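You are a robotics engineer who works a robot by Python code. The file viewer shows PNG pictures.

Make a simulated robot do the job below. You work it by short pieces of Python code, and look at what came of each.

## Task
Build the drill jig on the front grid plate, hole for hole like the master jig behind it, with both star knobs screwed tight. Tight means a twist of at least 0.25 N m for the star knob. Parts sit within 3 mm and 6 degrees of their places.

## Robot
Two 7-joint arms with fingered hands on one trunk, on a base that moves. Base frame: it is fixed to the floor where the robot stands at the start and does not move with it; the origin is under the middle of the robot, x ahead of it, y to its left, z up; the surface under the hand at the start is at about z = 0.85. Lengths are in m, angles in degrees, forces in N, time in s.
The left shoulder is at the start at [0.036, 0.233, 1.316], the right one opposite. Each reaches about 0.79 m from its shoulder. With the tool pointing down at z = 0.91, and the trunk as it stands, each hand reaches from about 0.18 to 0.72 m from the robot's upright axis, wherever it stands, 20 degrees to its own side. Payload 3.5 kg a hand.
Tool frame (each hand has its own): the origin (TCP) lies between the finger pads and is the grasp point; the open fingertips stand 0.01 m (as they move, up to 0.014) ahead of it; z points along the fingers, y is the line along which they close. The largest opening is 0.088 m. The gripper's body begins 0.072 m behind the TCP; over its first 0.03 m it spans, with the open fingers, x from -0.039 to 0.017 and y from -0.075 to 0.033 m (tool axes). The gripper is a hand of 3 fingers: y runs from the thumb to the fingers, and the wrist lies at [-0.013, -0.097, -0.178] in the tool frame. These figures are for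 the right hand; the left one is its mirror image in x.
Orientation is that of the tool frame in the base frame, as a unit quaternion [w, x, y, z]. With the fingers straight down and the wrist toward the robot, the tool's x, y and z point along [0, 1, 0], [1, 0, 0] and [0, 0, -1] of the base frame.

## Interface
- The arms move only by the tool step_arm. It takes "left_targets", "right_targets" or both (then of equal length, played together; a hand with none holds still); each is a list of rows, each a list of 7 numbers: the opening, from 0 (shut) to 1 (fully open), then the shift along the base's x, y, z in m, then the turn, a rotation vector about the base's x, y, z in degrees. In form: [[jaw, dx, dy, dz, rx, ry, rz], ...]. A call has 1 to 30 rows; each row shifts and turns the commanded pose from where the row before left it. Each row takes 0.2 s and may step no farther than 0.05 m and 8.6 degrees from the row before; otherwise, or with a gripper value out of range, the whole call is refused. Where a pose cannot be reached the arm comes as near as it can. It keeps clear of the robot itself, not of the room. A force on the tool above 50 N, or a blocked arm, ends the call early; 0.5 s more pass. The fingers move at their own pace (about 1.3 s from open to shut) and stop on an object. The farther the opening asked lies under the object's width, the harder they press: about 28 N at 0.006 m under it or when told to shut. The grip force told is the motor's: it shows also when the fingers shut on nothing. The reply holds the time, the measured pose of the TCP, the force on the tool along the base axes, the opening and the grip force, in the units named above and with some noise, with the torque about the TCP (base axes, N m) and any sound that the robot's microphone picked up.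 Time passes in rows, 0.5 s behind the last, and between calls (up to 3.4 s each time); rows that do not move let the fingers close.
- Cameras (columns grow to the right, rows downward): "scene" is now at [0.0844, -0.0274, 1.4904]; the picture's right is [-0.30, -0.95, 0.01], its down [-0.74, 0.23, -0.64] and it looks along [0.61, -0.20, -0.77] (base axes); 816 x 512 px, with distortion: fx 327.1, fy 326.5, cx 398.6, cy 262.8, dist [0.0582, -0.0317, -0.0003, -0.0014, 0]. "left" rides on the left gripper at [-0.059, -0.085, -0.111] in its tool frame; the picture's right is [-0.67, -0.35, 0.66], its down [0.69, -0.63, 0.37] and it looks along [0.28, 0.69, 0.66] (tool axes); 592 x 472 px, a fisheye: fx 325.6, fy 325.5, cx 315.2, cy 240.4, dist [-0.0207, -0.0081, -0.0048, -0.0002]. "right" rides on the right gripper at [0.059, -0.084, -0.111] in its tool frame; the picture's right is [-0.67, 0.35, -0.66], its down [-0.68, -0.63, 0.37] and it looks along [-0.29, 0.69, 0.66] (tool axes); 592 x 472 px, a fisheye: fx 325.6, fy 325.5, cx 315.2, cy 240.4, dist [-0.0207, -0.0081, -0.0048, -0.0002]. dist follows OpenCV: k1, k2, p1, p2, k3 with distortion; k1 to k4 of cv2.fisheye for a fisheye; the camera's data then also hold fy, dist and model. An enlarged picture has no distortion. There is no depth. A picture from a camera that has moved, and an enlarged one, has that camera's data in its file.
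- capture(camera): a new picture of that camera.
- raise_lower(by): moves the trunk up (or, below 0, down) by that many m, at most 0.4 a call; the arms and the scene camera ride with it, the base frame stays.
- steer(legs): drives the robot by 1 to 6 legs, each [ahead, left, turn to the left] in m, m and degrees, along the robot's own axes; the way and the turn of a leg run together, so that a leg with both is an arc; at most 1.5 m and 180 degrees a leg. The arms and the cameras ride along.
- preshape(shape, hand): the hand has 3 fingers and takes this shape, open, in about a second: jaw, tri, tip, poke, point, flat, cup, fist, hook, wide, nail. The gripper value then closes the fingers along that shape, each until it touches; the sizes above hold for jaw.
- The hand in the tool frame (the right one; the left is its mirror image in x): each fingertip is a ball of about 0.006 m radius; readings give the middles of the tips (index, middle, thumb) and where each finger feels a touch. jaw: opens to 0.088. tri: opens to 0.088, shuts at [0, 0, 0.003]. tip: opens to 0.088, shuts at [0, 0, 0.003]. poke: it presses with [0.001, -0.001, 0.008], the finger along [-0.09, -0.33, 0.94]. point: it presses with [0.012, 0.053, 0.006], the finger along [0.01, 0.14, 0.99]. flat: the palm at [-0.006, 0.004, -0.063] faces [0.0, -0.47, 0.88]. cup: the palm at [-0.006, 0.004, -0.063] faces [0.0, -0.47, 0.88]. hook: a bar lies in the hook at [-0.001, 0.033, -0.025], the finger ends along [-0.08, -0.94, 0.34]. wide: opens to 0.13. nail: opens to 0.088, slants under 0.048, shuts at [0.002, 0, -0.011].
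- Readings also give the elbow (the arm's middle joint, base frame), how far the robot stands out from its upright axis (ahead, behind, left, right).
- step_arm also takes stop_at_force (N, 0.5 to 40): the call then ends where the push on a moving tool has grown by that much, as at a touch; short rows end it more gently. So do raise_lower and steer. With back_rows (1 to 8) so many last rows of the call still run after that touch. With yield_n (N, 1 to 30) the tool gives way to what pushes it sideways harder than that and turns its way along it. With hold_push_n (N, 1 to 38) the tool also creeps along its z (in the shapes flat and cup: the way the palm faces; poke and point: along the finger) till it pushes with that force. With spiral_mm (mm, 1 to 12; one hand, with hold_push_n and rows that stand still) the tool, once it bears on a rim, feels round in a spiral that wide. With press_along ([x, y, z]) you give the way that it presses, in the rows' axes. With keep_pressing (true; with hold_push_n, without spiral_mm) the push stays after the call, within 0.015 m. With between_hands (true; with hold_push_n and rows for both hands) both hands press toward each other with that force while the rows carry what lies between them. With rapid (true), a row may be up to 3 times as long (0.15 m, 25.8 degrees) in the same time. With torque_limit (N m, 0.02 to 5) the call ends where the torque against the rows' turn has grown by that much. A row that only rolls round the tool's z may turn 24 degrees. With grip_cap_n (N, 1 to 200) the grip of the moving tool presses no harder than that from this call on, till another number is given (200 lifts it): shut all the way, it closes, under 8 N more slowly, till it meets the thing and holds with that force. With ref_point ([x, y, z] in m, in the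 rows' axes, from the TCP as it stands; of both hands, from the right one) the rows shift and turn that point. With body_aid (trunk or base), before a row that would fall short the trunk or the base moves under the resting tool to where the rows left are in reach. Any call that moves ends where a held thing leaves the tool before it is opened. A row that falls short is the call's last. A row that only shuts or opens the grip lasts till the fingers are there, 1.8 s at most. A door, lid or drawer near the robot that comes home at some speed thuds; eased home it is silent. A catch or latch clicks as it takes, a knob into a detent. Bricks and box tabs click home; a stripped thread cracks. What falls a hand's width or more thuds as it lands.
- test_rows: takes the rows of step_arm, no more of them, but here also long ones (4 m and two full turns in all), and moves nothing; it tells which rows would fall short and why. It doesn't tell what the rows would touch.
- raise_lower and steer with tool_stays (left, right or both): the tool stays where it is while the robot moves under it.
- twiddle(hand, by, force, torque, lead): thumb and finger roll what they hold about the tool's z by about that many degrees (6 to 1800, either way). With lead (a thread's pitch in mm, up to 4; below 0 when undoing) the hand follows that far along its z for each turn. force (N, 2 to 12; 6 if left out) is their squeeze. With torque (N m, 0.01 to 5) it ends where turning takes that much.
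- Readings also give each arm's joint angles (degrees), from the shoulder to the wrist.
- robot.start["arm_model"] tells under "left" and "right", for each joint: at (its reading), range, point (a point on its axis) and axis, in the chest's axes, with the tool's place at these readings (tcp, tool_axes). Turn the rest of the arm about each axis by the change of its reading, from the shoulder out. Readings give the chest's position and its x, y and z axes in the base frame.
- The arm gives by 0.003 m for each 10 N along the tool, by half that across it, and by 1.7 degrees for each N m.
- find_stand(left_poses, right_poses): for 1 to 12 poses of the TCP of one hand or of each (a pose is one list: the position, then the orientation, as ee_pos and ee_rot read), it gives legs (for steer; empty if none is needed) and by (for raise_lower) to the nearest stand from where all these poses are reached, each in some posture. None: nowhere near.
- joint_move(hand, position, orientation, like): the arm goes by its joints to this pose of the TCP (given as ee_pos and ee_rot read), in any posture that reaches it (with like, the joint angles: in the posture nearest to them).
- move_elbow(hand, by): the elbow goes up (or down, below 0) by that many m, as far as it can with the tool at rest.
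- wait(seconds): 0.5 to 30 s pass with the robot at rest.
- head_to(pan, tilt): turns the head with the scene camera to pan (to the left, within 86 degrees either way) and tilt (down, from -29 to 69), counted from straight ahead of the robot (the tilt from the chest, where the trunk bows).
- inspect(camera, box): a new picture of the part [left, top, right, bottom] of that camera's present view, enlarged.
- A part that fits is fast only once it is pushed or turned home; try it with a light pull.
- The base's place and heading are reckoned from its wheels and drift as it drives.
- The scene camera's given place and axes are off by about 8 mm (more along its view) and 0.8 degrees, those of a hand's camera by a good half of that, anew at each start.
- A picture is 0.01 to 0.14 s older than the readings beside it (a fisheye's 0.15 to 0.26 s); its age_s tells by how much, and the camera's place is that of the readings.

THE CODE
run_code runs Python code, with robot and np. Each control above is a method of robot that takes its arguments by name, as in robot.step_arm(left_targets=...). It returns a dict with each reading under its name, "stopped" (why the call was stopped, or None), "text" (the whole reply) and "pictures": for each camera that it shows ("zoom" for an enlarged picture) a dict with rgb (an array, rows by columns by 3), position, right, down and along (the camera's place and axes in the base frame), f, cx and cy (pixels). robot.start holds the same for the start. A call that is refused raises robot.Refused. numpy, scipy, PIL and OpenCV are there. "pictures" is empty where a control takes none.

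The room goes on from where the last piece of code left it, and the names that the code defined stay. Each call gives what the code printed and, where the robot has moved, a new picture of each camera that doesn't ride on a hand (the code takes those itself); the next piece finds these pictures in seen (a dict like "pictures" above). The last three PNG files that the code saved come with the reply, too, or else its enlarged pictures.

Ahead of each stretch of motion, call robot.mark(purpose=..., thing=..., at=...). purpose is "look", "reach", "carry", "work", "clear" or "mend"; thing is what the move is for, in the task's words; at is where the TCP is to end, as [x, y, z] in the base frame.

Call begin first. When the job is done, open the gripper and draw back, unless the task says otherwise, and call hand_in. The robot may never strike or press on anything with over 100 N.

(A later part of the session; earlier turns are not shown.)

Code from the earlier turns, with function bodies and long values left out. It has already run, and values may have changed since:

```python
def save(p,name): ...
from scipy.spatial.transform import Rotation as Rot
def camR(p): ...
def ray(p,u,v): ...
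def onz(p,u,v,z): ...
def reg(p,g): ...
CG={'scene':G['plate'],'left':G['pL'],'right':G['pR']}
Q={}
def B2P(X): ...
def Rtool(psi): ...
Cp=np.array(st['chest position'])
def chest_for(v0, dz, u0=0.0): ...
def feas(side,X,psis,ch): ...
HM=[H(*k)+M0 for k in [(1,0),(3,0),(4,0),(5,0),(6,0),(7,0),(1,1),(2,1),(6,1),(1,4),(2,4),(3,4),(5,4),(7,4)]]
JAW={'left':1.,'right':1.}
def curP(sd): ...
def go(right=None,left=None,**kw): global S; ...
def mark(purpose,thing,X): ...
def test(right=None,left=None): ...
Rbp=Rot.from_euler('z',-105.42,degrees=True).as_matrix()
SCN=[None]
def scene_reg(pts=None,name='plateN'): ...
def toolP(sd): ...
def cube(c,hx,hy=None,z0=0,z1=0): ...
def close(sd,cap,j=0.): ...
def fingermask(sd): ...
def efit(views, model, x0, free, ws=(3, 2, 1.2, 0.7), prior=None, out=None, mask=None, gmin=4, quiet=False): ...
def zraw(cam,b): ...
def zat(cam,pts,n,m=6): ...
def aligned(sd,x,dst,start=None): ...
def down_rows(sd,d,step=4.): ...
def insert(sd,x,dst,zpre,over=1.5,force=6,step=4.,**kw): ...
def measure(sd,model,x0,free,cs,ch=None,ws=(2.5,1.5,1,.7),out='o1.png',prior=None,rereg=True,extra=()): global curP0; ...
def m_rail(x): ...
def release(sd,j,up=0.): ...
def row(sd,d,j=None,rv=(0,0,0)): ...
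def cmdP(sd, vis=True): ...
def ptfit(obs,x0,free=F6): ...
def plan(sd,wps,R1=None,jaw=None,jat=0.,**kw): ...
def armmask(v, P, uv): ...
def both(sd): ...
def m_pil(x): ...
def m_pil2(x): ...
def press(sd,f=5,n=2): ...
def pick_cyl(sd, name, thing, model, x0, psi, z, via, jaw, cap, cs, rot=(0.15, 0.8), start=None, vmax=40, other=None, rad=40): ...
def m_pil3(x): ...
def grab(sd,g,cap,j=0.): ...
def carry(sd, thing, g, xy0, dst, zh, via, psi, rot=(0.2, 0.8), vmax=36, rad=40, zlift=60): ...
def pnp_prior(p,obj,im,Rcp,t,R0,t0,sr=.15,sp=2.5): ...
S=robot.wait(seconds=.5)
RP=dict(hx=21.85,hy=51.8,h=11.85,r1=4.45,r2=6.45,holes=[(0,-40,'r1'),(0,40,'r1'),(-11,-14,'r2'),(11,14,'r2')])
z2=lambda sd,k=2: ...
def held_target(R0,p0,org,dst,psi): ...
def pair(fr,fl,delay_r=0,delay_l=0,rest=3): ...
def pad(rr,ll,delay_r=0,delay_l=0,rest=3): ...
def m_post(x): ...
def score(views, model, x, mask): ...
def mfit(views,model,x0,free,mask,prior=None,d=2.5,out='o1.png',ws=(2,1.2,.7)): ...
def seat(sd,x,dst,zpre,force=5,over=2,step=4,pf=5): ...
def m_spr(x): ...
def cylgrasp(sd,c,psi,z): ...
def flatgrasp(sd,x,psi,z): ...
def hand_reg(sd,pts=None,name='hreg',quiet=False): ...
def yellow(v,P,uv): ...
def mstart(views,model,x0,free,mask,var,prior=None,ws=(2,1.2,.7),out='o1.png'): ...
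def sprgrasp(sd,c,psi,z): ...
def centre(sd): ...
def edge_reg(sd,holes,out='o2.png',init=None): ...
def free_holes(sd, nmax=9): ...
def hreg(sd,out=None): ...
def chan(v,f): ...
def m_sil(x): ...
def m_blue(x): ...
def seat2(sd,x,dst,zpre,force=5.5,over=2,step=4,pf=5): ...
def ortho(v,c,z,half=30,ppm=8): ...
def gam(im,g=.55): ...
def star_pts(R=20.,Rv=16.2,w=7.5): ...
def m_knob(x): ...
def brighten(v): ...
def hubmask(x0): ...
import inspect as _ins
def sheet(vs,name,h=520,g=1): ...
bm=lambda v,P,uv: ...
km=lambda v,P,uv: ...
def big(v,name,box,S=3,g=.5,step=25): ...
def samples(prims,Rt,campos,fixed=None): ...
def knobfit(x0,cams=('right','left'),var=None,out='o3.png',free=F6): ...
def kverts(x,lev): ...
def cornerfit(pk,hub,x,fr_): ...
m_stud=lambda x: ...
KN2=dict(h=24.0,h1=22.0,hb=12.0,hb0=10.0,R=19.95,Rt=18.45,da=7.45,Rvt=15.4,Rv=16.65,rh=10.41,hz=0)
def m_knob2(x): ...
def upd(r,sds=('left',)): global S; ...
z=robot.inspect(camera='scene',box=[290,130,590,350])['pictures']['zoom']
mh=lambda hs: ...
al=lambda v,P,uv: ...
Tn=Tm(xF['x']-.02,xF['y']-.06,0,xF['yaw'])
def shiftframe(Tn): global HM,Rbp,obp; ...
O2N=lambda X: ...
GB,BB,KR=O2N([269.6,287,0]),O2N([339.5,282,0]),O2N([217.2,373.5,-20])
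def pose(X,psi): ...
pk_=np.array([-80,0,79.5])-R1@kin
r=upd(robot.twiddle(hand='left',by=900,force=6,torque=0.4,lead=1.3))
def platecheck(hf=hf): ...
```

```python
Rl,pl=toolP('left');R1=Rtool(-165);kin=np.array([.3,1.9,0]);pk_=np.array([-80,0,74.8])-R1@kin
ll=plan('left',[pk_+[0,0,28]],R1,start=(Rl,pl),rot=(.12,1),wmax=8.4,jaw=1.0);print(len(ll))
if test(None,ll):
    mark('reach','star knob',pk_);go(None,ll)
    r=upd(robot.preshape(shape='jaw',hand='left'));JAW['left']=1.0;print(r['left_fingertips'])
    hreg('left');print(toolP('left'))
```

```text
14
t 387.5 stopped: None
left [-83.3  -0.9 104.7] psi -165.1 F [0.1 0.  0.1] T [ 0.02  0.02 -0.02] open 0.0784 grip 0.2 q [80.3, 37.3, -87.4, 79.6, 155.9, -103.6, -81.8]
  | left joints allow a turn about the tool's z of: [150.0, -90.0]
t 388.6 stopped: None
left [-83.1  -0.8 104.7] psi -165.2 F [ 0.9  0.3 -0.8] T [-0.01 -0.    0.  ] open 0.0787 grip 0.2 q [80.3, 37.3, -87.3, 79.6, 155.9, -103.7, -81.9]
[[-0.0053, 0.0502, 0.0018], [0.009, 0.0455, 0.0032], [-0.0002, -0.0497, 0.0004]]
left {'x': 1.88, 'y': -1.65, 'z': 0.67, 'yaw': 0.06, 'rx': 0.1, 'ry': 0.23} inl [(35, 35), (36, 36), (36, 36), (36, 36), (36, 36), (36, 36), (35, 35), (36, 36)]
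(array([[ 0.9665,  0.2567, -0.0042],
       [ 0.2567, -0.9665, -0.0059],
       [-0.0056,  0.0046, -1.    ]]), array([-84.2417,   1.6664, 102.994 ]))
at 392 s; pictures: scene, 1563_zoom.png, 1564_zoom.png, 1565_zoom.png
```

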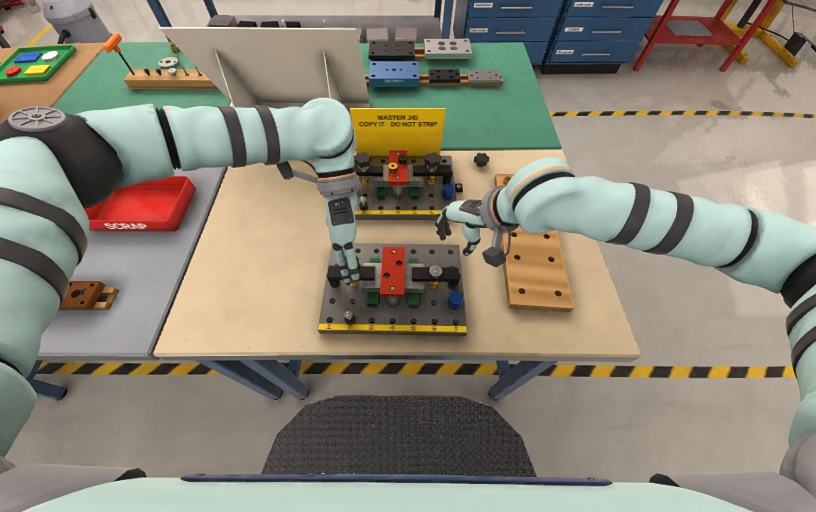

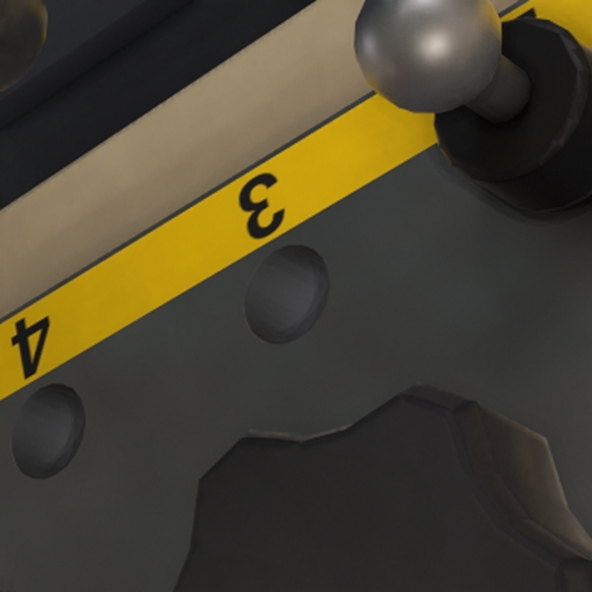

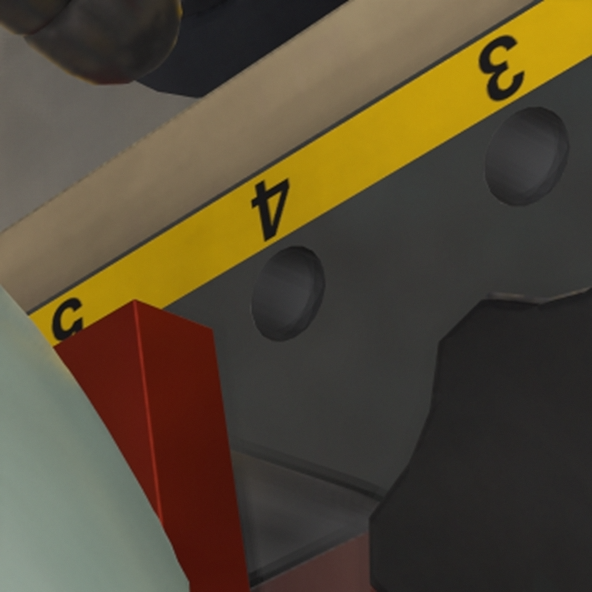

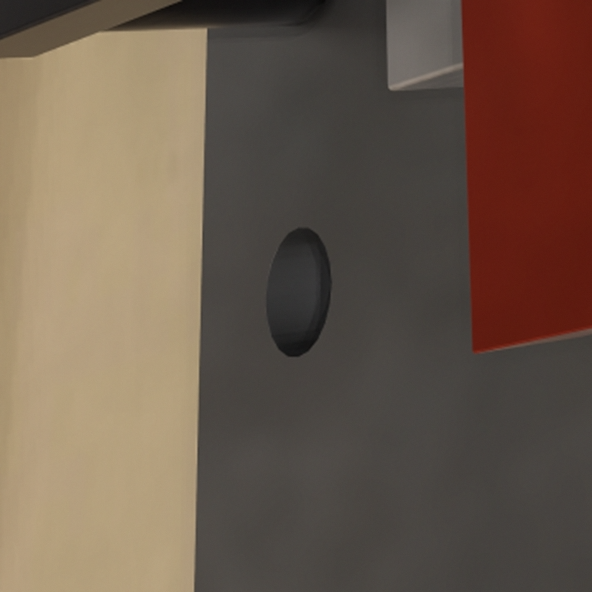

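```python
Rl,pl=toolP('left')
ll=plan('left',[pk_],R1,start=(Rl,pl),N=5,jaw=.62)+[[.62,0,0,0,0,0,0]]*2
r=go(None,ll,stop_at_force=6);print(r['left_fingertips'])
hreg('left');R0,p0=toolP('left');print(p0,R0.T@(np.array([-80,0,54.6])-p0))
save(robot.capture(camera='left')['pictures']['left'],'left.png')
```

```text
t 396.3 stopped: None
left [-81.3  -1.   74.4] psi -165.1 F [0.6 0.5 0.4] T [ 0.01 -0.02  0.02] open 0.0542 grip 0.1 q [77.3, 34.6, -87.2, 76.3, 152.4, -102.3, -83.9]
  | left_mean force: [-0.16, -0.1, -0.21]
  | right_mean force: [0.22, 0.1, -0.02]
  | left joints allow a turn about the tool's z of: [150.0, -80.0]
[[-0.0047, 0.0336, 0.0031], [0.0084, 0.0332, 0.003], [0.0004, -0.0327, 0.0031]]
left {'x': 2.48, 'y': -2.96, 'z': -0.64, 'yaw': -0.02, 'rx': -0.01, 'ry': 0.33} inl [(35, 35), (36, 36), (36, 36), (36, 36), (36, 36)]
[-80.8169   3.1837  74.5637] [ 0.0679  3.3081 19.9601]
at 396 s; pictures: scene, left.png
```

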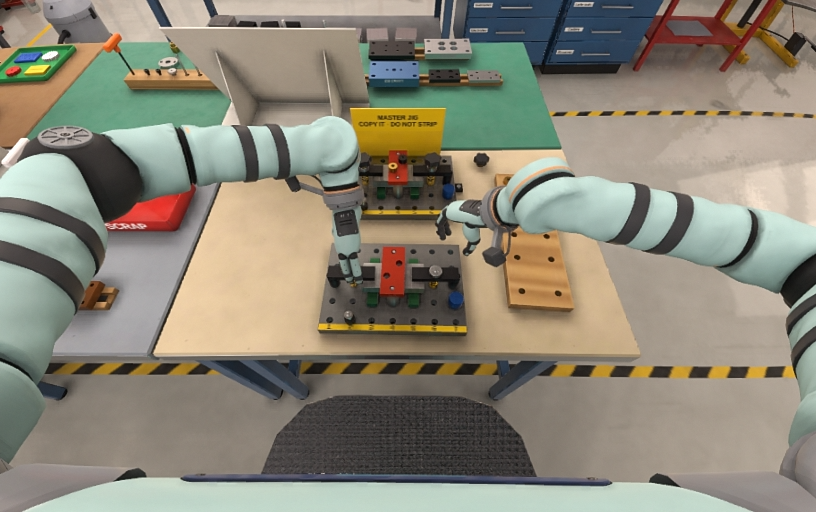

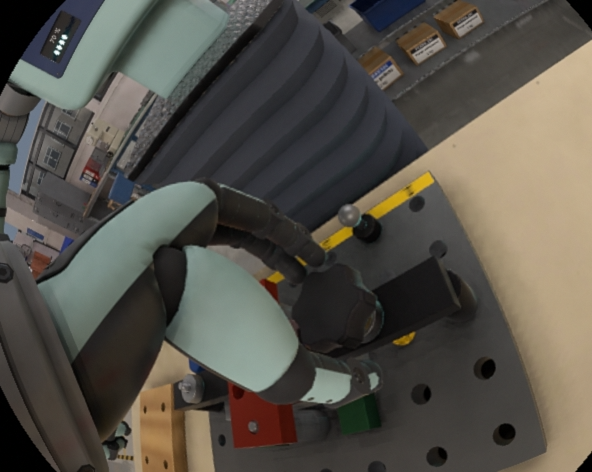

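```python
d=R0@np.array([-.4,1.2,0])
mark('work','star knob',pk_)
r=go(None,[row('left',d,0.0),row('left',[0,0,0],0.0),row('left',[0,0,0],0.0),row('left',[0,0,0],0.0),row('left',[0,0,0],0.0)],grip_cap_n=15);print(r['left_fingertips']);centre('left')
hreg('left');hreg('right');R0,p0=toolP('left');print(p0,R0.T@(np.array([-80,0,54.6])-p0))
xk10=knobfit(dict(KN2,x=-80,y=0,z=54.6,yaw=48,rx=0,ry=0),var=dict(yaw=(-5,5)),free=['x','y','z','yaw'])
```

```text
t 397.8 stopped: None
left [-80.3  -0.4  74.1] psi -165.1 F [-0.5 -0.4 -0.3] T [-0.02 -0.03  0.  ] open 0.0328 grip 10.6 q [77.2, 34.8, -87.2, 76.6, 152.2, -102.2, -83.9]
  | left_mean force: [-0.5, 0.12, 0.24]
  | left_touch: [[-0.0044, 0.0185, 0.0041], [0.0086, 0.0175, 0.0034], [-0.0011, -0.0204, 0.0024]]
  | right_mean force: [0.09, 0.01, -0.03]
  | left joints allow a turn about the tool's z of: [150.0, -80.0]
[[-0.0057, 0.0218, 0.0032], [0.009, 0.0211, 0.0029], [0.0005, -0.0239, 0.0019]]
centre by touch [ 0.6646 -0.6603] r 19.81838371612721
left {'x': 1.1, 'y': -1.69, 'z': -0.19, 'yaw': 0.09, 'rx': 0.02, 'ry': 0.18} inl [(35, 35), (36, 36), (36, 36), (36, 36), (36, 36)]
right {'x': -0.35, 'y': 0.41, 'z': 0.89, 'yaw': 0.06, 'rx': -0.05, 'ry': -0.01} inl [(34, 36), (36, 36), (36, 36), (36, 36), (36, 36), (36, 36), (36, 36), (36, 36), (23, 26)]
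[-80.7841   1.658   74.1394] [ 0.4217  1.8525 19.5331]
1422 {'x': -80.01, 'y': -0.04, 'z': 54.82, 'yaw': 47.24}
1416 {'x': -80.03, 'y': -0.04, 'z': 54.81, 'yaw': 47.31}
at 398 s; pictures: scene, o3.png
```

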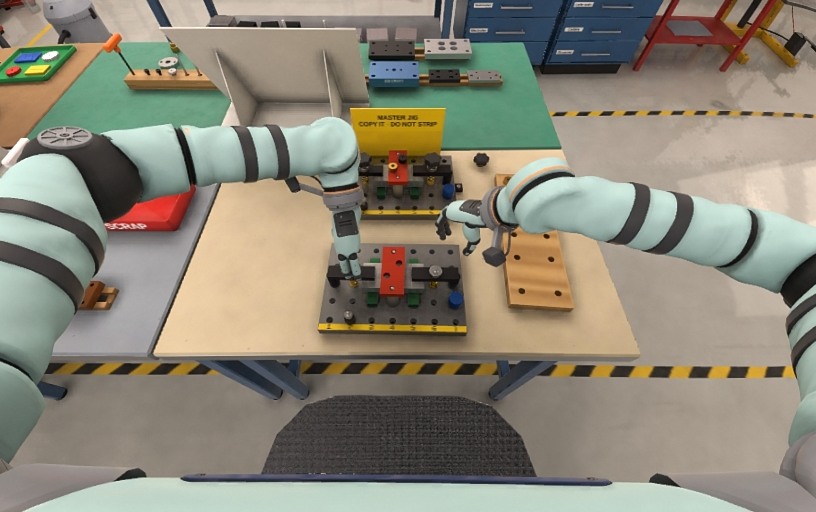

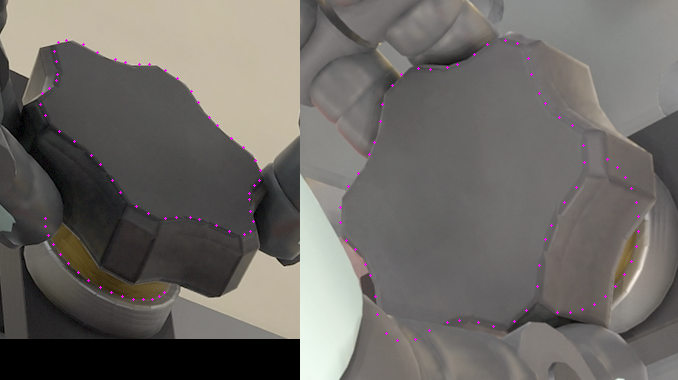

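```python
ref=[float(v) for v in Rbp@R0@np.array([.6,-.7,0])/1000]
ll=[row('left',[0,0,0],None,[0,0,-2.5])]*14
r=go(None,ll,torque_limit=0.38,ref_point=ref);print(r['left_fingertips']);centre('left')
hreg('left');hreg('right');R0,p0=toolP('left');print(p0,R0.T@(np.array([-80,0,54.6])-p0))
xk11=knobfit(dict(KN2,x=-80,y=0,z=54.7,yaw=47,rx=0,ry=0),var=dict(yaw=(-35,-25,-15,-5,3)),free=['x','y','z','yaw'])
```

```text
t 401.8 stopped: stopped in row 10 (left hand): the torque grew by the amount asked; the commanded pose is now the measured one
left [-79.5  -2.3  74.1] psi 174.5 F [ 1.9 -1.   0.4] T [-0.03  0.02  0.35] open 0.0304 grip 15.2 q [79.3, 29.6, -89.3, 73.5, 153.6, -113.8, -93.2]
  | left_touch: [[-0.0042, 0.0191, 0.0033], [0.0071, 0.0172, 0.0026], [0.0006, -0.0202, 0.0019]]
  | left joints allow a turn about the tool's z of: [130.0, -110.0]
  | stopped in row 10 (left hand): the torque grew by the amount asked; the commanded pose is now the measured one
[[-0.0037, 0.0226, 0.0019], [0.0088, 0.0202, 0.0035], [0.0007, -0.0223, 0.0025]]
centre by touch [-1.692  -0.5368] r 19.796321156119816
left {'x': 0.72, 'y': -2.5, 'z': -0.4, 'yaw': 0.02, 'rx': 0.06, 'ry': -0.01} inl [(32, 34), (36, 36), (36, 36), (35, 35), (36, 36)]
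right {'x': -0.73, 'y': 0.08, 'z': 1.07, 'yaw': 0.06, 'rx': -0.04, 'ry': -0.03} inl [(34, 36), (36, 36), (36, 36), (36, 36), (36, 36), (36, 36), (36, 36), (36, 36), (23, 25)]
[-79.3008   1.7687  73.7922] [-0.4659  1.8227 19.1943]
1809 {'x': -80.05, 'y': -0.02, 'z': 54.72, 'yaw': 36.42}
1755 {'x': -79.98, 'y': 0.02, 'z': 54.74, 'yaw': 36.5}
1736 {'x': -80.02, 'y': -0.21, 'z': 54.82, 'yaw': 38.72}
1177 {'x': -79.46, 'y': -0.71, 'z': 54.86, 'yaw': 27.93}
at 402 s; pictures: scene, o3.png
```

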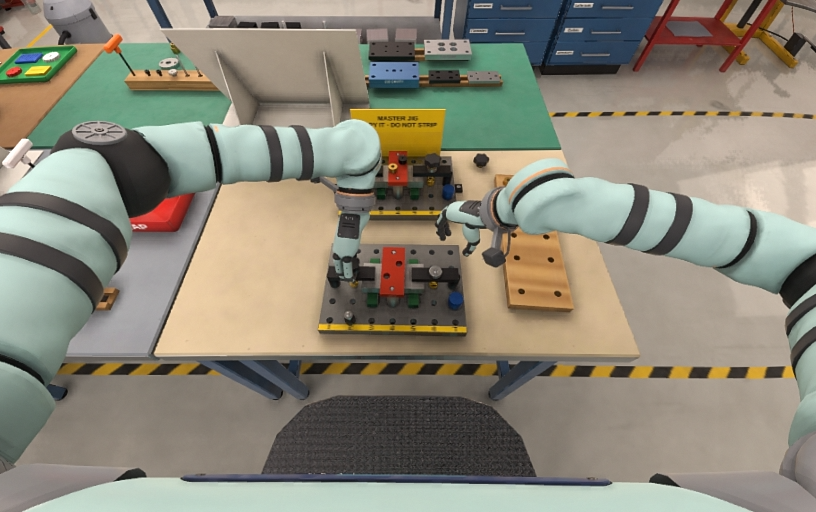

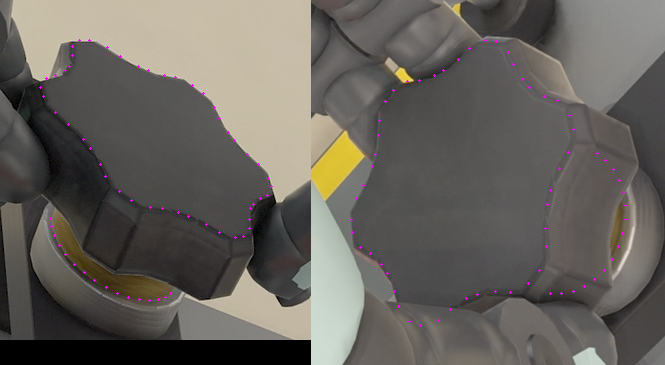

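```python
save(robot.capture(camera='left')['pictures']['left'],'left.png')
Rr,pr=toolP('right')
for nm,X,psi in(('gold',GB+[0,0,11],15),('black',BB+[0,0,11],15),('black',BB+[0,0,11],-5),('knob',KR+[0,0,20],0),('knob',KR+[0,0,20],10),('knob hover',KR+[0,0,60],0)):
    rr=plan('right',[X+[0,-30,70],X],psi,start=(Rr,pr),N=6)
    print(nm,psi,robot.test_rows(right_targets=rr)['text'].split('\n')[0],'\n')
print(robot.start['arm_model']['right'])
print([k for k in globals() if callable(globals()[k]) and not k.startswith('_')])
```

```text
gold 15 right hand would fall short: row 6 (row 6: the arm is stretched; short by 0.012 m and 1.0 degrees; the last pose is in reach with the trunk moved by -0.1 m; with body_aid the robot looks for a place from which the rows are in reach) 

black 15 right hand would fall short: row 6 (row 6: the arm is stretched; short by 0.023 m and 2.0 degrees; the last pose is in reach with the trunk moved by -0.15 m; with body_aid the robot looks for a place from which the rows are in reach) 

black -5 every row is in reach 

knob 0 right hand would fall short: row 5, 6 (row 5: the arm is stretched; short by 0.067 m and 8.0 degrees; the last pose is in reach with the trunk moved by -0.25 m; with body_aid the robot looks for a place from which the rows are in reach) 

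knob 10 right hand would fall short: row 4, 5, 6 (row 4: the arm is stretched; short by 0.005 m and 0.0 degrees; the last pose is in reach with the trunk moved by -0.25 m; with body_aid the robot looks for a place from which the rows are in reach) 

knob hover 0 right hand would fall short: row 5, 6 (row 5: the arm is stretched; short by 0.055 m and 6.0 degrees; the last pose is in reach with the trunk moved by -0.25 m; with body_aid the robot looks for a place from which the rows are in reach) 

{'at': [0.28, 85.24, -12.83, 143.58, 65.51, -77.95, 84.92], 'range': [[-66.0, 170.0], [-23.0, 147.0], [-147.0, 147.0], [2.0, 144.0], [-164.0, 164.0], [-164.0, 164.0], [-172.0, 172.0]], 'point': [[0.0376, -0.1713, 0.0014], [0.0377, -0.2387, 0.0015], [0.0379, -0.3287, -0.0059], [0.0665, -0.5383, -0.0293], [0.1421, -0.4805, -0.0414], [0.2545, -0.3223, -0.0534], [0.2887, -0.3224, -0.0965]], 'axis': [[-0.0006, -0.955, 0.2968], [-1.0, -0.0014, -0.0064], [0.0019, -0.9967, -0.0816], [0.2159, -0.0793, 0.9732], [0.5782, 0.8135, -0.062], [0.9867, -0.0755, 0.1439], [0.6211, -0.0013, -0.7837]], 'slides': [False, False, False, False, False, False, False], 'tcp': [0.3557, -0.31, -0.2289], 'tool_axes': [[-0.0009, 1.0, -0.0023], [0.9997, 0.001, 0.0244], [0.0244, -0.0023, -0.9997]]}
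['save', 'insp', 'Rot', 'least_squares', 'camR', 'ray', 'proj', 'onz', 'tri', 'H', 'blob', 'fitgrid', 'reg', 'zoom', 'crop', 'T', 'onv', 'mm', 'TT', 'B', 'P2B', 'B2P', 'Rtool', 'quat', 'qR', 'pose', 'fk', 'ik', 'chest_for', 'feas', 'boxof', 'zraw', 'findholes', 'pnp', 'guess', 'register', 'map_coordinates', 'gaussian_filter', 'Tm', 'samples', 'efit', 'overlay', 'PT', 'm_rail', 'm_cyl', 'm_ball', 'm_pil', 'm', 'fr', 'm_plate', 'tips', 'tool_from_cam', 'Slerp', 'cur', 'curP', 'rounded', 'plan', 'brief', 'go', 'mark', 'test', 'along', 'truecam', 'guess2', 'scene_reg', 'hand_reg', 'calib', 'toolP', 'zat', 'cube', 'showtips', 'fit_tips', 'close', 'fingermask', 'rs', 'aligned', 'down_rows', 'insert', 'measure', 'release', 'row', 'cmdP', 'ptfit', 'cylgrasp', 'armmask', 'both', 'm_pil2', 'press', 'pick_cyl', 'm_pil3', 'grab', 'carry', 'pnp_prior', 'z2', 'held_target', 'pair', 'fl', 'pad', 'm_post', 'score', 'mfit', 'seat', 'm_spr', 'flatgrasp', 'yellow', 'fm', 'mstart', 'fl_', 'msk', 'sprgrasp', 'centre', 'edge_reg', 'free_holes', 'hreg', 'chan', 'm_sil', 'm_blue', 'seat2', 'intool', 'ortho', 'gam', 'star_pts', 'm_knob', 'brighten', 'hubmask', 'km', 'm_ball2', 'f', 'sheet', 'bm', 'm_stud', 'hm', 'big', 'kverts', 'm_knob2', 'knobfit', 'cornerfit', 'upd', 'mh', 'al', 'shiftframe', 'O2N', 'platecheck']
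at 402 s; pictures: scene, left.png
```

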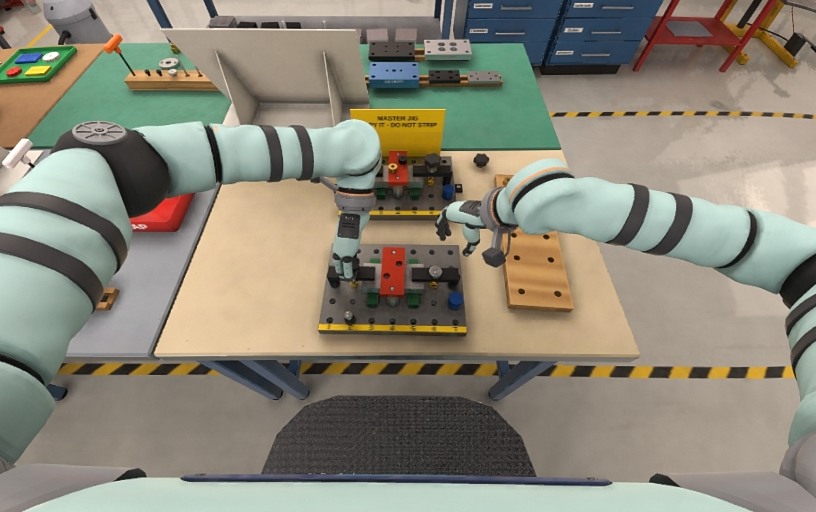

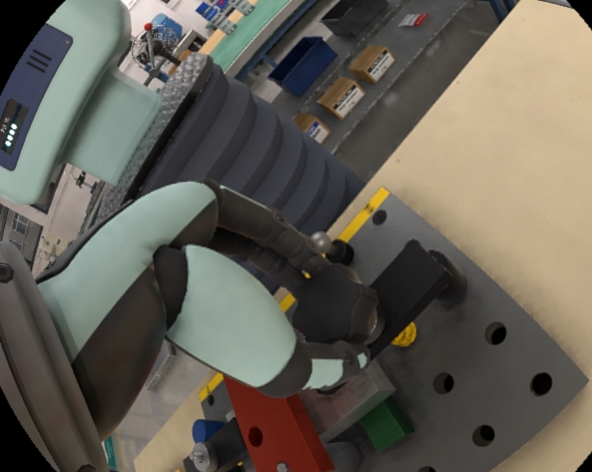

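```python
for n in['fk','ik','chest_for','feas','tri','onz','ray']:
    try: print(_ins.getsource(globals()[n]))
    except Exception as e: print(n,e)
platecheck();q=Q['sceneN']
print('table edge',[np.round(onz(q,(u,v),-.02)*1000) for u,v in((250,357),(400,356),(600,357))])
print('robot axis',B2P([0.1382,-0.0433,0])*1000,'chest',B2P(S['chest position'])*1000)
for z in(-.05,0,.05,.1,.15): print(z,np.round(onz(q,(400,396),z)*1000),np.round(onz(q,(310,402),z)*1000))
ql=Q['leftN']
for uv in((205,55),(165,70),(120,230)):
    d=ray(ql,uv);print(uv,ql['position'],d)
z=robot.inspect(camera='left',box=[60,0,400,300])['pictures']['zoom'];save(z,'a.png')
```

```text
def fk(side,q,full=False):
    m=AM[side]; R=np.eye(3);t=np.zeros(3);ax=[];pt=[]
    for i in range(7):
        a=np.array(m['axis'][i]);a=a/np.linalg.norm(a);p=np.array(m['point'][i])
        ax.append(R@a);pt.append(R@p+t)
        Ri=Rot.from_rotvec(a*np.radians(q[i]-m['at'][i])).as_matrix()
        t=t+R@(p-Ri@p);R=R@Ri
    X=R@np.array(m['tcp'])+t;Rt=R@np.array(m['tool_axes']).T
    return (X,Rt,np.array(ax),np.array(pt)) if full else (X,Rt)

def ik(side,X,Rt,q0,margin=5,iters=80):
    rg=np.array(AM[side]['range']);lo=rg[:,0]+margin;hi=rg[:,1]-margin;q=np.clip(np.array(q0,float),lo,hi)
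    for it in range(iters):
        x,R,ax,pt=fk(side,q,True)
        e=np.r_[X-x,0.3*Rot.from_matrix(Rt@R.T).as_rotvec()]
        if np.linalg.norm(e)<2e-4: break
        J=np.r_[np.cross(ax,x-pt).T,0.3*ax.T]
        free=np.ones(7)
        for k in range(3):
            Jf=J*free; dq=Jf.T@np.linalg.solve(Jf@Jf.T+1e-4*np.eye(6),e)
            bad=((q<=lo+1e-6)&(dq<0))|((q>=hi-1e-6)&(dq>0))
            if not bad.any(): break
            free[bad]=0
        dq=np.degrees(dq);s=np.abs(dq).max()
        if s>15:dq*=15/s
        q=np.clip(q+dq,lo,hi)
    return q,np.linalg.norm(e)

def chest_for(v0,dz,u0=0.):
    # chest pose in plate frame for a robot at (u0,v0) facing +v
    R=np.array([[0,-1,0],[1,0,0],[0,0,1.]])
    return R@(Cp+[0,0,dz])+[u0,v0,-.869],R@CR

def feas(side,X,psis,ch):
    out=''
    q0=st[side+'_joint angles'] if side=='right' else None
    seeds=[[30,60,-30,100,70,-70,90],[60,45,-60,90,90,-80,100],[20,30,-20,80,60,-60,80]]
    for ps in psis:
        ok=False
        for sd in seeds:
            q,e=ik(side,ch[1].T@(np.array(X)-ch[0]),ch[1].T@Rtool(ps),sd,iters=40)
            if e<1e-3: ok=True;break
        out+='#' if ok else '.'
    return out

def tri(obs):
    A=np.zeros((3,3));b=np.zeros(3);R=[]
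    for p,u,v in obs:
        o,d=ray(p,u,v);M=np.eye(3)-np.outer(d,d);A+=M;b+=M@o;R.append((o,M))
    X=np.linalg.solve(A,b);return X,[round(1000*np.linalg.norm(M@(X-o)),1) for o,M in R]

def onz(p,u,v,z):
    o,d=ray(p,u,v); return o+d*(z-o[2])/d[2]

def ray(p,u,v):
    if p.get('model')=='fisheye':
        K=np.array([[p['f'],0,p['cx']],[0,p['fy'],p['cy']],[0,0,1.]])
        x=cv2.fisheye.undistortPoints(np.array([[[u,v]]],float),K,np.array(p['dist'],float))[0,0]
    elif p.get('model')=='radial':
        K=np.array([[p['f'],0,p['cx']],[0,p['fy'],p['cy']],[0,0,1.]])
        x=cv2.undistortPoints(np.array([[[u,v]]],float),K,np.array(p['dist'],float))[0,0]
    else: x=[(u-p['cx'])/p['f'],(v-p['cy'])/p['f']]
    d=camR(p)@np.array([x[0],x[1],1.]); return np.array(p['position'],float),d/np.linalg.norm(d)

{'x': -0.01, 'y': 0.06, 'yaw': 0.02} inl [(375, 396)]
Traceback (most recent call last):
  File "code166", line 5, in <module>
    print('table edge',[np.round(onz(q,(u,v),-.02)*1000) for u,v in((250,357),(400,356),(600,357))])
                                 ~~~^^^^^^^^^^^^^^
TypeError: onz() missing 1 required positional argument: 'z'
at 402 s; pictures: o2.png
```

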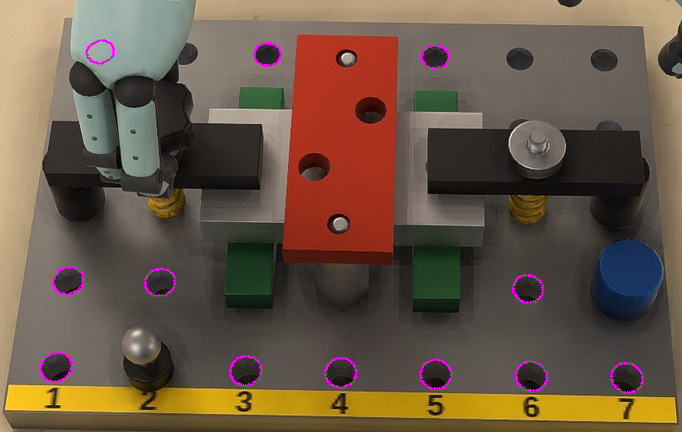

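```python
q=Q['sceneN']
print('table edge',[np.round(onz(q,u,v,-.02)*1000) for u,v in((250,357),(400,356),(600,357))])
print('robot axis',B2P([0.1382,-0.0433,0])*1000,'chest',B2P(S['chest position'])*1000,'cam',q['position'])
for z in(-.6,-.3,-.05,0,.05,.1,.15): print(z,np.round(onz(q,400,396,z)*1000),np.round(onz(q,310,402,z)*1000))
ql=Q['leftN']
for uv in((205,55),(165,70),(120,230),(215,75),(330,160)):
    o,d=ray(ql,*uv);print(uv,[np.round((o+d*(vv-o[1])/d[1])*1000) for vv in(-.2,-.25,-.3)])
psis=range(-30,41,10)
for v0 in(-.39,-.36,-.33):
  for dz in(-.03,-.1,-.15,-.2,-.25,-.28):
    ch=chest_for(v0,dz,.013)
    print(v0,dz,[feas('right',X/1000,psis,ch) for X in(GB+[0,0,11],BB+[0,0,11],KR+[0,0,20],KR+[0,0,70])],feas('right',[0,0,.07],range(20,81,15),ch),feas('right',[.08,0,.078],range(-120,211,30),ch))
z=robot.inspect(camera='left',box=[60,0,400,300])['pictures']['zoom'];save(z,'a.png')
```

```text
table edge [array([-261., -146.,  -20.]), array([  16., -140.,  -20.]), array([ 382., -132.,  -20.])]
robot axis [  14.7667 -400.6582 -868.6454] chest [  18.9043 -415.8061  395.6546] cam [ 0.0199 -0.314   0.591 ]
-0.6 [  14. -109. -600.] [-288. -133. -600.]
-0.3 [  16. -161. -300.] [-210. -179. -300.]
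-0.05 [  17. -204.  -50.] [-146. -217.  -50.]
0 [  17. -213.    0.] [-133. -224.    0.]
0.05 [  17. -221.   50.] [-120. -232.   50.]
0.1 [  18. -230.  100.] [-107. -239.  100.]
0.15 [  18. -238.  150.] [ -94. -247.  150.]
(205, 55) [array([-135., -200.,  150.]), array([-137., -250.,  144.]), array([-138., -300.,  139.])]
(165, 70) [array([-107., -200.,  170.]), array([-103., -250.,  168.]), array([ -99., -300.,  166.])]
(120, 230) [array([  43., -200.,  127.]), array([  74., -250.,  118.]), array([ 104., -300.,  109.])]
(215, 75) [array([-126., -200.,  131.]), array([-126., -250.,  123.]), array([-126., -300.,  114.])]
(330, 160) [array([-129., -200.,  -17.]), array([-130., -250.,  -52.]), array([-130., -300.,  -87.])]
Traceback (most recent call last):
  File "code167", line 12, in <module>
    print(v0,dz,[feas('right',X/1000,psis,ch) for X in(GB+[0,0,11],BB+[0,0,11],KR+[0,0,20],KR+[0,0,70])],feas('right',[0,0,.07],range(20,81,15),ch),feas('right',[.08,0,.078],range(-120,211,30),ch))
                 ~~~~^^^^^^^^^^^^^^^^^^^^^^^^
  File "code14", line 8, in feas
    q0=st[side+'_joint angles'] if side=='right' else None
       ~~^^^^^^^^^^^^^^^^^^^^^^
TypeError: list indices must be integers or slices, not str
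at 402 s; pictures: none, as the robot has not moved
```

```python
st=robot.start
print(chest_for(-.4007,-.03,.0147)[0]*1000,B2P(S['chest position'])*1000,Cp)
psis=range(-30,41,10)
for v0 in(-.40,-.37,-.35,-.34):
  for dz in(-.03,-.1,-.15,-.2,-.25,-.28):
    ch=chest_for(v0,dz,.0147)
    print(v0,dz,[feas('right',X/1000,psis,ch) for X in(GB+[0,0,11],BB+[0,0,11],KR+[0,0,20],KR+[0,0,70])],feas('right',[0,0,.07],range(20,81,15),ch),feas('right',[.08,0,.078],range(-60,211,30),ch))
z=robot.inspect(camera='scene',box=[200,330,620,500])['pictures']['zoom'];sheet([z],'a.png',g=.6,h=500)
```

```text
[  16.1 -422.   393.2] [  18.9043 -415.8061  395.6546] [-0.0213 -0.0014  1.2922]
-0.4 -0.03 ['........', '........', '........', '........'] ##### ########..
-0.4 -0.1 ['######..', '#####...', '........', '........'] ##### ########..
-0.4 -0.15 ['#######.', '######..', '........', '........'] ##### ########..
-0.4 -0.2 ['#######.', '######..', '........', '........'] ##### #######...
-0.4 -0.25 ['#######.', '######..', '........', '........'] ##### #######...
-0.4 -0.28 ['#######.', '######..', '........', '........'] ##### #######...
-0.37 -0.03 ['######..', '#####...', '........', '........'] ##### .#######..
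-0.37 -0.1 ['########', '#######.', '........', '........'] ##### ########..
-0.37 -0.15 ['########', '########', '........', '........'] ##### ########..
-0.37 -0.2 ['########', '########', '........', '........'] ##### #######...
-0.37 -0.25 ['########', '########', '........', '........'] ##### #######...
-0.37 -0.28 ['########', '########', '........', '........'] ##### #######...
-0.35 -0.03 ['########', '#######.', '........', '........'] ##### .#######..
-0.35 -0.1 ['########', '########', '........', '........'] ##### ########..
-0.35 -0.15 ['########', '########', '........', '........'] ##### ########..
-0.35 -0.2 ['########', '########', '........', '........'] ##### ########..
-0.35 -0.25 ['########', '########', '........', '........'] ##### #######...
-0.35 -0.28 ['########', '########', '........', '........'] ##### #######...
-0.34 -0.03 ['########', '########', '........', '........'] ##### .#######..
-0.34 -0.1 ['########', '########', '........', '........'] ##### ########..
-0.34 -0.15 ['########', '########', '........', '.####...'] ##### ########..
-0.34 -0.2 ['########', '########', '.####...', '.####...'] ##### ########..
-0.34 -0.25 ['########', '########', '.####...', '.####...'] ##### #######...
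-0.34 -0.28 ['########', '########', '.####...', '.####...'] ##### #######...
at 402 s; pictures: a.png
```

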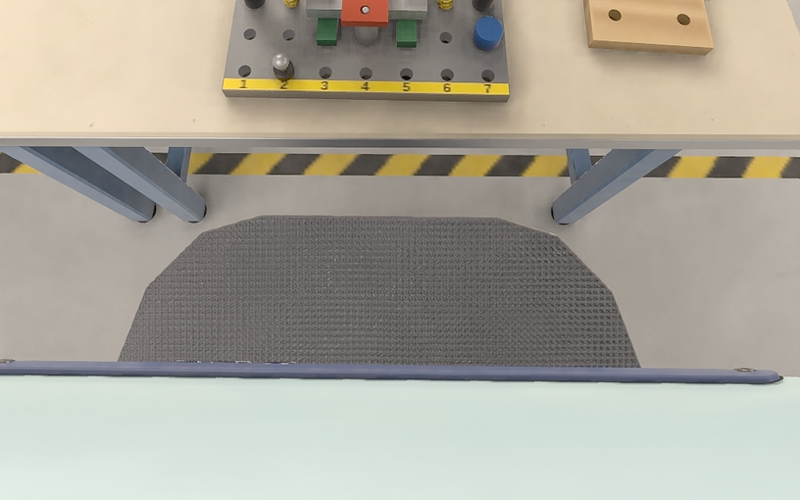

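```python
ax0=B2P([0.1382,-0.0433,0]);ch0=B2P(S['chest position']);CR0=Rbp.T@np.array(S['chest axes']).T
def chest2(du,dv,yaw,dz):
    R=Rot.from_euler('z',yaw,degrees=True).as_matrix();return ax0+[du,dv,dz]+R@(ch0-ax0),R@CR0
psis=range(-30,41,10)
for du,dv,yaw,dz in[(0,0,0,0),(0,.02,20,-.08),(0,.02,20,-.12),(0,.02,25,-.05),(0,.02,25,-.1),(0,0,30,-.05),(0,0,30,-.1),(.05,.02,25,-.08),(.08,.0,30,-.08),(0,.04,15,-.12)]:
    ch=chest2(du,dv,yaw,dz)
    print((du,dv,yaw,dz),[feas('right',X/1000,psis,ch) for X in(GB+[0,0,11],BB+[0,0,11],KR+[0,0,20],KR+[0,0,70])],feas('right',[0,0,.07],range(20,81,15),ch),feas('right',[.08,0,.078],range(-60,241,30),ch))
```

```text
(0, 0, 0, 0) ['..#.....', '........', '........', '........'] ##### ########...
(0, 0.02, 20, -0.08) ['########', '########', '########', '########'] ##### .#...####..
(0, 0.02, 20, -0.12) ['########', '########', '########', '########'] ..### .....###...
(0, 0.02, 25, -0.05) ['########', '########', '########', '########'] ##### .#...####..
(0, 0.02, 25, -0.1) ['########', '########', '########', '########'] ...## .....####..
(0, 0, 30, -0.05) ['########', '########', '########', '########'] ..### .....####..
(0, 0, 30, -0.1) ['########', '########', '########', '########'] ....# .....####..
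(0.05, 0.02, 25, -0.08) ['########', '########', '########', '########'] ##### .....####..
(0.08, 0.0, 30, -0.08) ['########', '########', '########', '########'] ##### ..#..####..
(0, 0.04, 15, -0.12) ['########', '########', '########', '########'] ##### .....###...
at 402 s; pictures: none, as the robot has not moved
```

```python
psis=range(-20,31,10)
for du,dv,yaw in[(0,.03,10),(0,.03,14),(0,.015,18),(0,.04,12),(-.04,.03,14),(.04,.03,14),(0,0,20)]:
  for dz in(.03,0,-.06,-.1,-.14):
    ch=chest2(du,dv,yaw,dz)
    print((du,dv,yaw,dz),[feas('right',X/1000,psis,ch) for X in(BB+[0,0,11],KR+[0,0,20],KR+[0,0,70])],feas('right',[0,0,.07],range(20,81,15),ch),feas('right',[.08,0,.078],range(-60,241,30),ch))
```

```text
(0, 0.03, 10, 0.03) ['######', '......', '......'] ##### ########...
(0, 0.03, 10, 0) ['######', '......', '......'] ##### ########...
(0, 0.03, 10, -0.06) ['######', '.##...', '#####.'] ##### .#######...
(0, 0.03, 10, -0.1) ['######', '#####.', '######'] ##### ....####...
(0, 0.03, 10, -0.14) ['######', '######', '######'] ##### ....####...
(0, 0.03, 14, 0.03) ['######', '......', '####..'] ##### ########...
(0, 0.03, 14, 0) ['######', '......', '#####.'] ##### ########...
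(0, 0.03, 14, -0.06) ['######', '#####.', '######'] ##### .#..####...
(0, 0.03, 14, -0.1) ['######', '######', '######'] ##### .....###...
(0, 0.03, 14, -0.14) ['######', '######', '######'] ##### .....###...
(0, 0.015, 18, 0.03) ['######', '......', '####..'] ##### #########..
(0, 0.015, 18, 0) ['######', '......', '#####.'] ##### #########..
(0, 0.015, 18, -0.06) ['######', '#####.', '######'] ##### .#..#####..
(0, 0.015, 18, -0.1) ['######', '######', '######'] ##### .....####..
(0, 0.015, 18, -0.14) ['######', '######', '######'] ##### .....###...
(0, 0.04, 12, 0.03) ['######', '......', '####..'] ##### ########...
(0, 0.04, 12, 0) ['######', '......', '#####.'] ##### .#######...
(0, 0.04, 12, -0.06) ['######', '######', '######'] ##### .#..####...
(0, 0.04, 12, -0.1) ['######', '######', '######'] ##### .....###...
(0, 0.04, 12, -0.14) ['######', '######', '######'] ##### .....###...
(-0.04, 0.03, 14, 0.03) ['######', '......', '###...'] ##### ########...
(-0.04, 0.03, 14, 0) ['######', '......', '#####.'] ##### ########...
(-0.04, 0.03, 14, -0.06) ['######', '#####.', '######'] ##### .#..####...
(-0.04, 0.03, 14, -0.1) ['######', '######', '######'] ..### .....###...
(-0.04, 0.03, 14, -0.14) ['######', '######', '######'] ...## .....###...
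(0.04, 0.03, 14, 0.03) ['######', '......', '.###..'] ##### ########...
(0.04, 0.03, 14, 0) ['######', '......', '#####.'] ##### .#######...
(0.04, 0.03, 14, -0.06) ['######', '#####.', '######'] ##### .#######...
(0.04, 0.03, 14, -0.1) ['######', '######', '######'] ##### ....####...
(0.04, 0.03, 14, -0.14) ['######', '######', '######'] ##### ##..####...
(0, 0, 20, 0.03) ['######', '......', '......'] ##### #########..
(0, 0, 20, 0) ['######', '......', '####..'] ##### #########..
(0, 0, 20, -0.06) ['######', '####..', '######'] ##### .#..#####..
(0, 0, 20, -0.1) ['######', '#####.', '######'] ##### ....#####..
(0, 0, 20, -0.14) ['######', '######', '######'] ##### .....###...
at 402 s; pictures: none, as the robot has not moved
```

```python
mark('clear','star knob',[-160,-15,128])
Rl,pl=toolP('left')
JAW['left']=.62
ll=[[.62,0,0,0,0,0,0]]+plan('left',[pl+[0,0,42],[-160,-15,128]],-45,start=(Rl,pl),rad=25,rot=(.05,1),wmax=8.5);print(len(ll))
if test(None,ll):
    go(None,ll)
    print(B2P(S['left_elbow'])*1000,B2P(S['right_elbow'])*1000)
```

```text
25
t 408.2 stopped: None
left [-161.5  -17.7  128. ] psi -45.5 F [-0.5 -0.1 -0.4] T [ 0.   -0.01 -0.03] open 0.0534 grip 0.0 q [75.2, 77.3, -93.5, 129.7, 61.5, -38.9, 51.7]
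  | left joints allow a turn about the tool's z of: [10.0, -80.0]
[-467.4566 -198.9045  432.2546] [ 451.8449 -149.6793  307.8546]
at 408 s; pictures: scene
```

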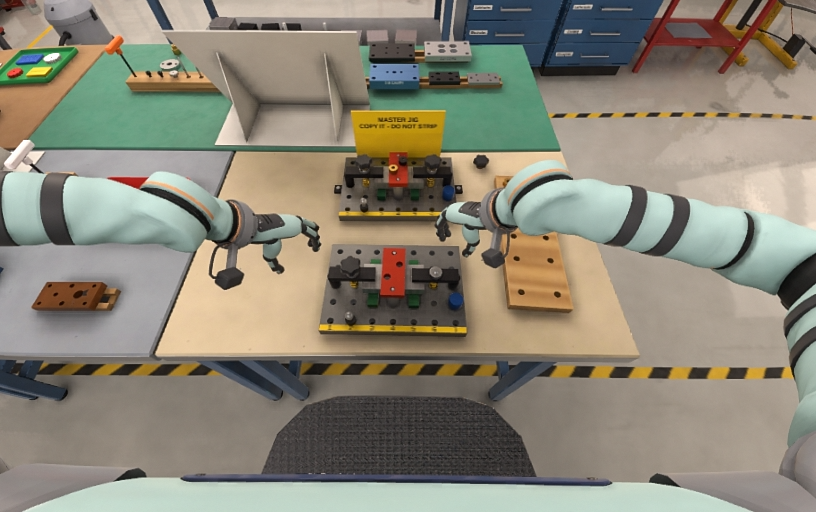

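```python
mark('reach','gold drill bushing',GB+[0,0,11])
r=upd(robot.steer(legs=[[0,0,20]],tool_stays='both'),('left','right'));print(r['robot x, y, heading'] if 'robot x, y, heading' in r else r['text'])
platecheck()
```

```text
t 411.7 stopped: None
left [-163.8  -20.3  128.3] psi -44.9 F [-0.6  1.  -0.6] T [ 0.01 -0.02 -0.03] open 0.0534 grip 0.1 q [87.1, 50.5, -96.6, 111.1, 80.6, -35.1, 31.3]
right [106.1  26.  113.3] psi 45.4 F [-0.1  0.1  0.6] T [-0.01 -0.02 -0.04] open 0.0338 grip 0.0 q [34.8, 81.7, -53.1, 136.3, 58.0, -60.8, 68.0]
[0.1375, -0.0465, 4.8]
{'x': -2.06, 'y': 0.42, 'yaw': 0.26} inl [(234, 432)]
at 412 s; pictures: scene, o2.png
```

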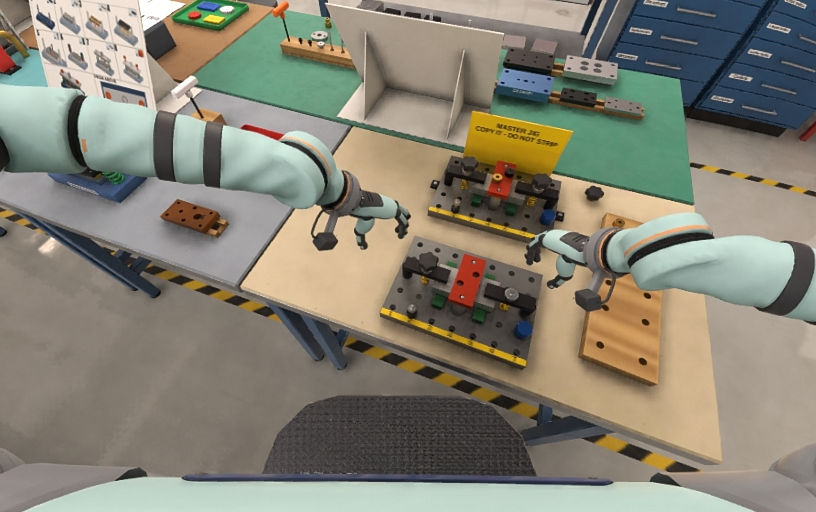

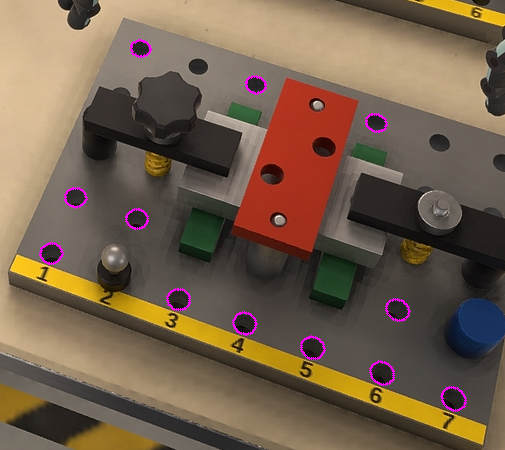

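```python
scene_reg()
for sd in('right','left'):
    hreg(sd);Rv_,pv=toolP(sd);Rc_,pc=curP(sd);print(sd,pv,pc-pv,np.degrees(Rot.from_matrix(Rc_@Rv_.T).as_rotvec()))
vs=[zat('scene',cube(GB,22,22,-5,20),'gb'),zat('scene',cube(KR,30,30,0,30),'kr'),zat('right',cube(GB,22,22,-5,20),'gb2'),zat('right',cube(BB,22,22,-5,20),'bb2')]
sheet(vs,'a.png',h=380,g=.7)
vs=[zat('left',cube([0,0,50],30,55,0,10),'rpl'),zat('right',cube([0,0,50],30,55,0,10),'rpr'),zat('scene',cube([0,0,50],30,55,0,10),'rps')]
sheet(vs,'b.png',h=500,g=.8)
mo=HM[0]*0+Tn[0].T@(np.array([0,.285,0])-Tn[1]);print(mo*1000)
sheet([zat('scene',cube(mo*1000+[0,0,50],40,55,0,25),'rpm')],'c.png',h=500,g=.8)
print(RP)
```

```text
scene 26 of 26 rms 0.08 origin [ 0.5285 -0.1437  0.8597] rpy [   0.0769   -0.2948 -106.6131]
right {'x': -1.77, 'y': -0.36, 'z': 0.3, 'yaw': 0.17, 'rx': -0.13, 'ry': -0.02} inl [(32, 34), (36, 36), (36, 36), (36, 36), (36, 36), (36, 36), (36, 36), (36, 36), (23, 25)]
right [108.0996  26.191  113.6469] [-2.0159 -0.6353  0.0848] [-0.1251 -0.0213  0.173 ]
left {'x': -0.58, 'y': -0.46, 'z': -0.28, 'yaw': 0.21, 'rx': -0.15, 'ry': -0.05} inl [(36, 36), (36, 36), (34, 34), (35, 35), (33, 33), (36, 36), (36, 36), (36, 36), (19, 19)]
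left [-163.0706  -20.2258  127.55  ] [-0.8285 -0.6863 -0.5143] [-0.1521 -0.0486  0.2139]
[  2.2123 283.0677   0.    ]
{'hx': 21.85, 'hy': 51.8, 'h': 11.85, 'r1': 4.45, 'r2': 6.45, 'holes': [(0, -40, 'r1'), (0, 40, 'r1'), (-11, -14, 'r2'), (11, 14, 'r2')]}
at 412 s; pictures: a.png, b.png, c.png
```

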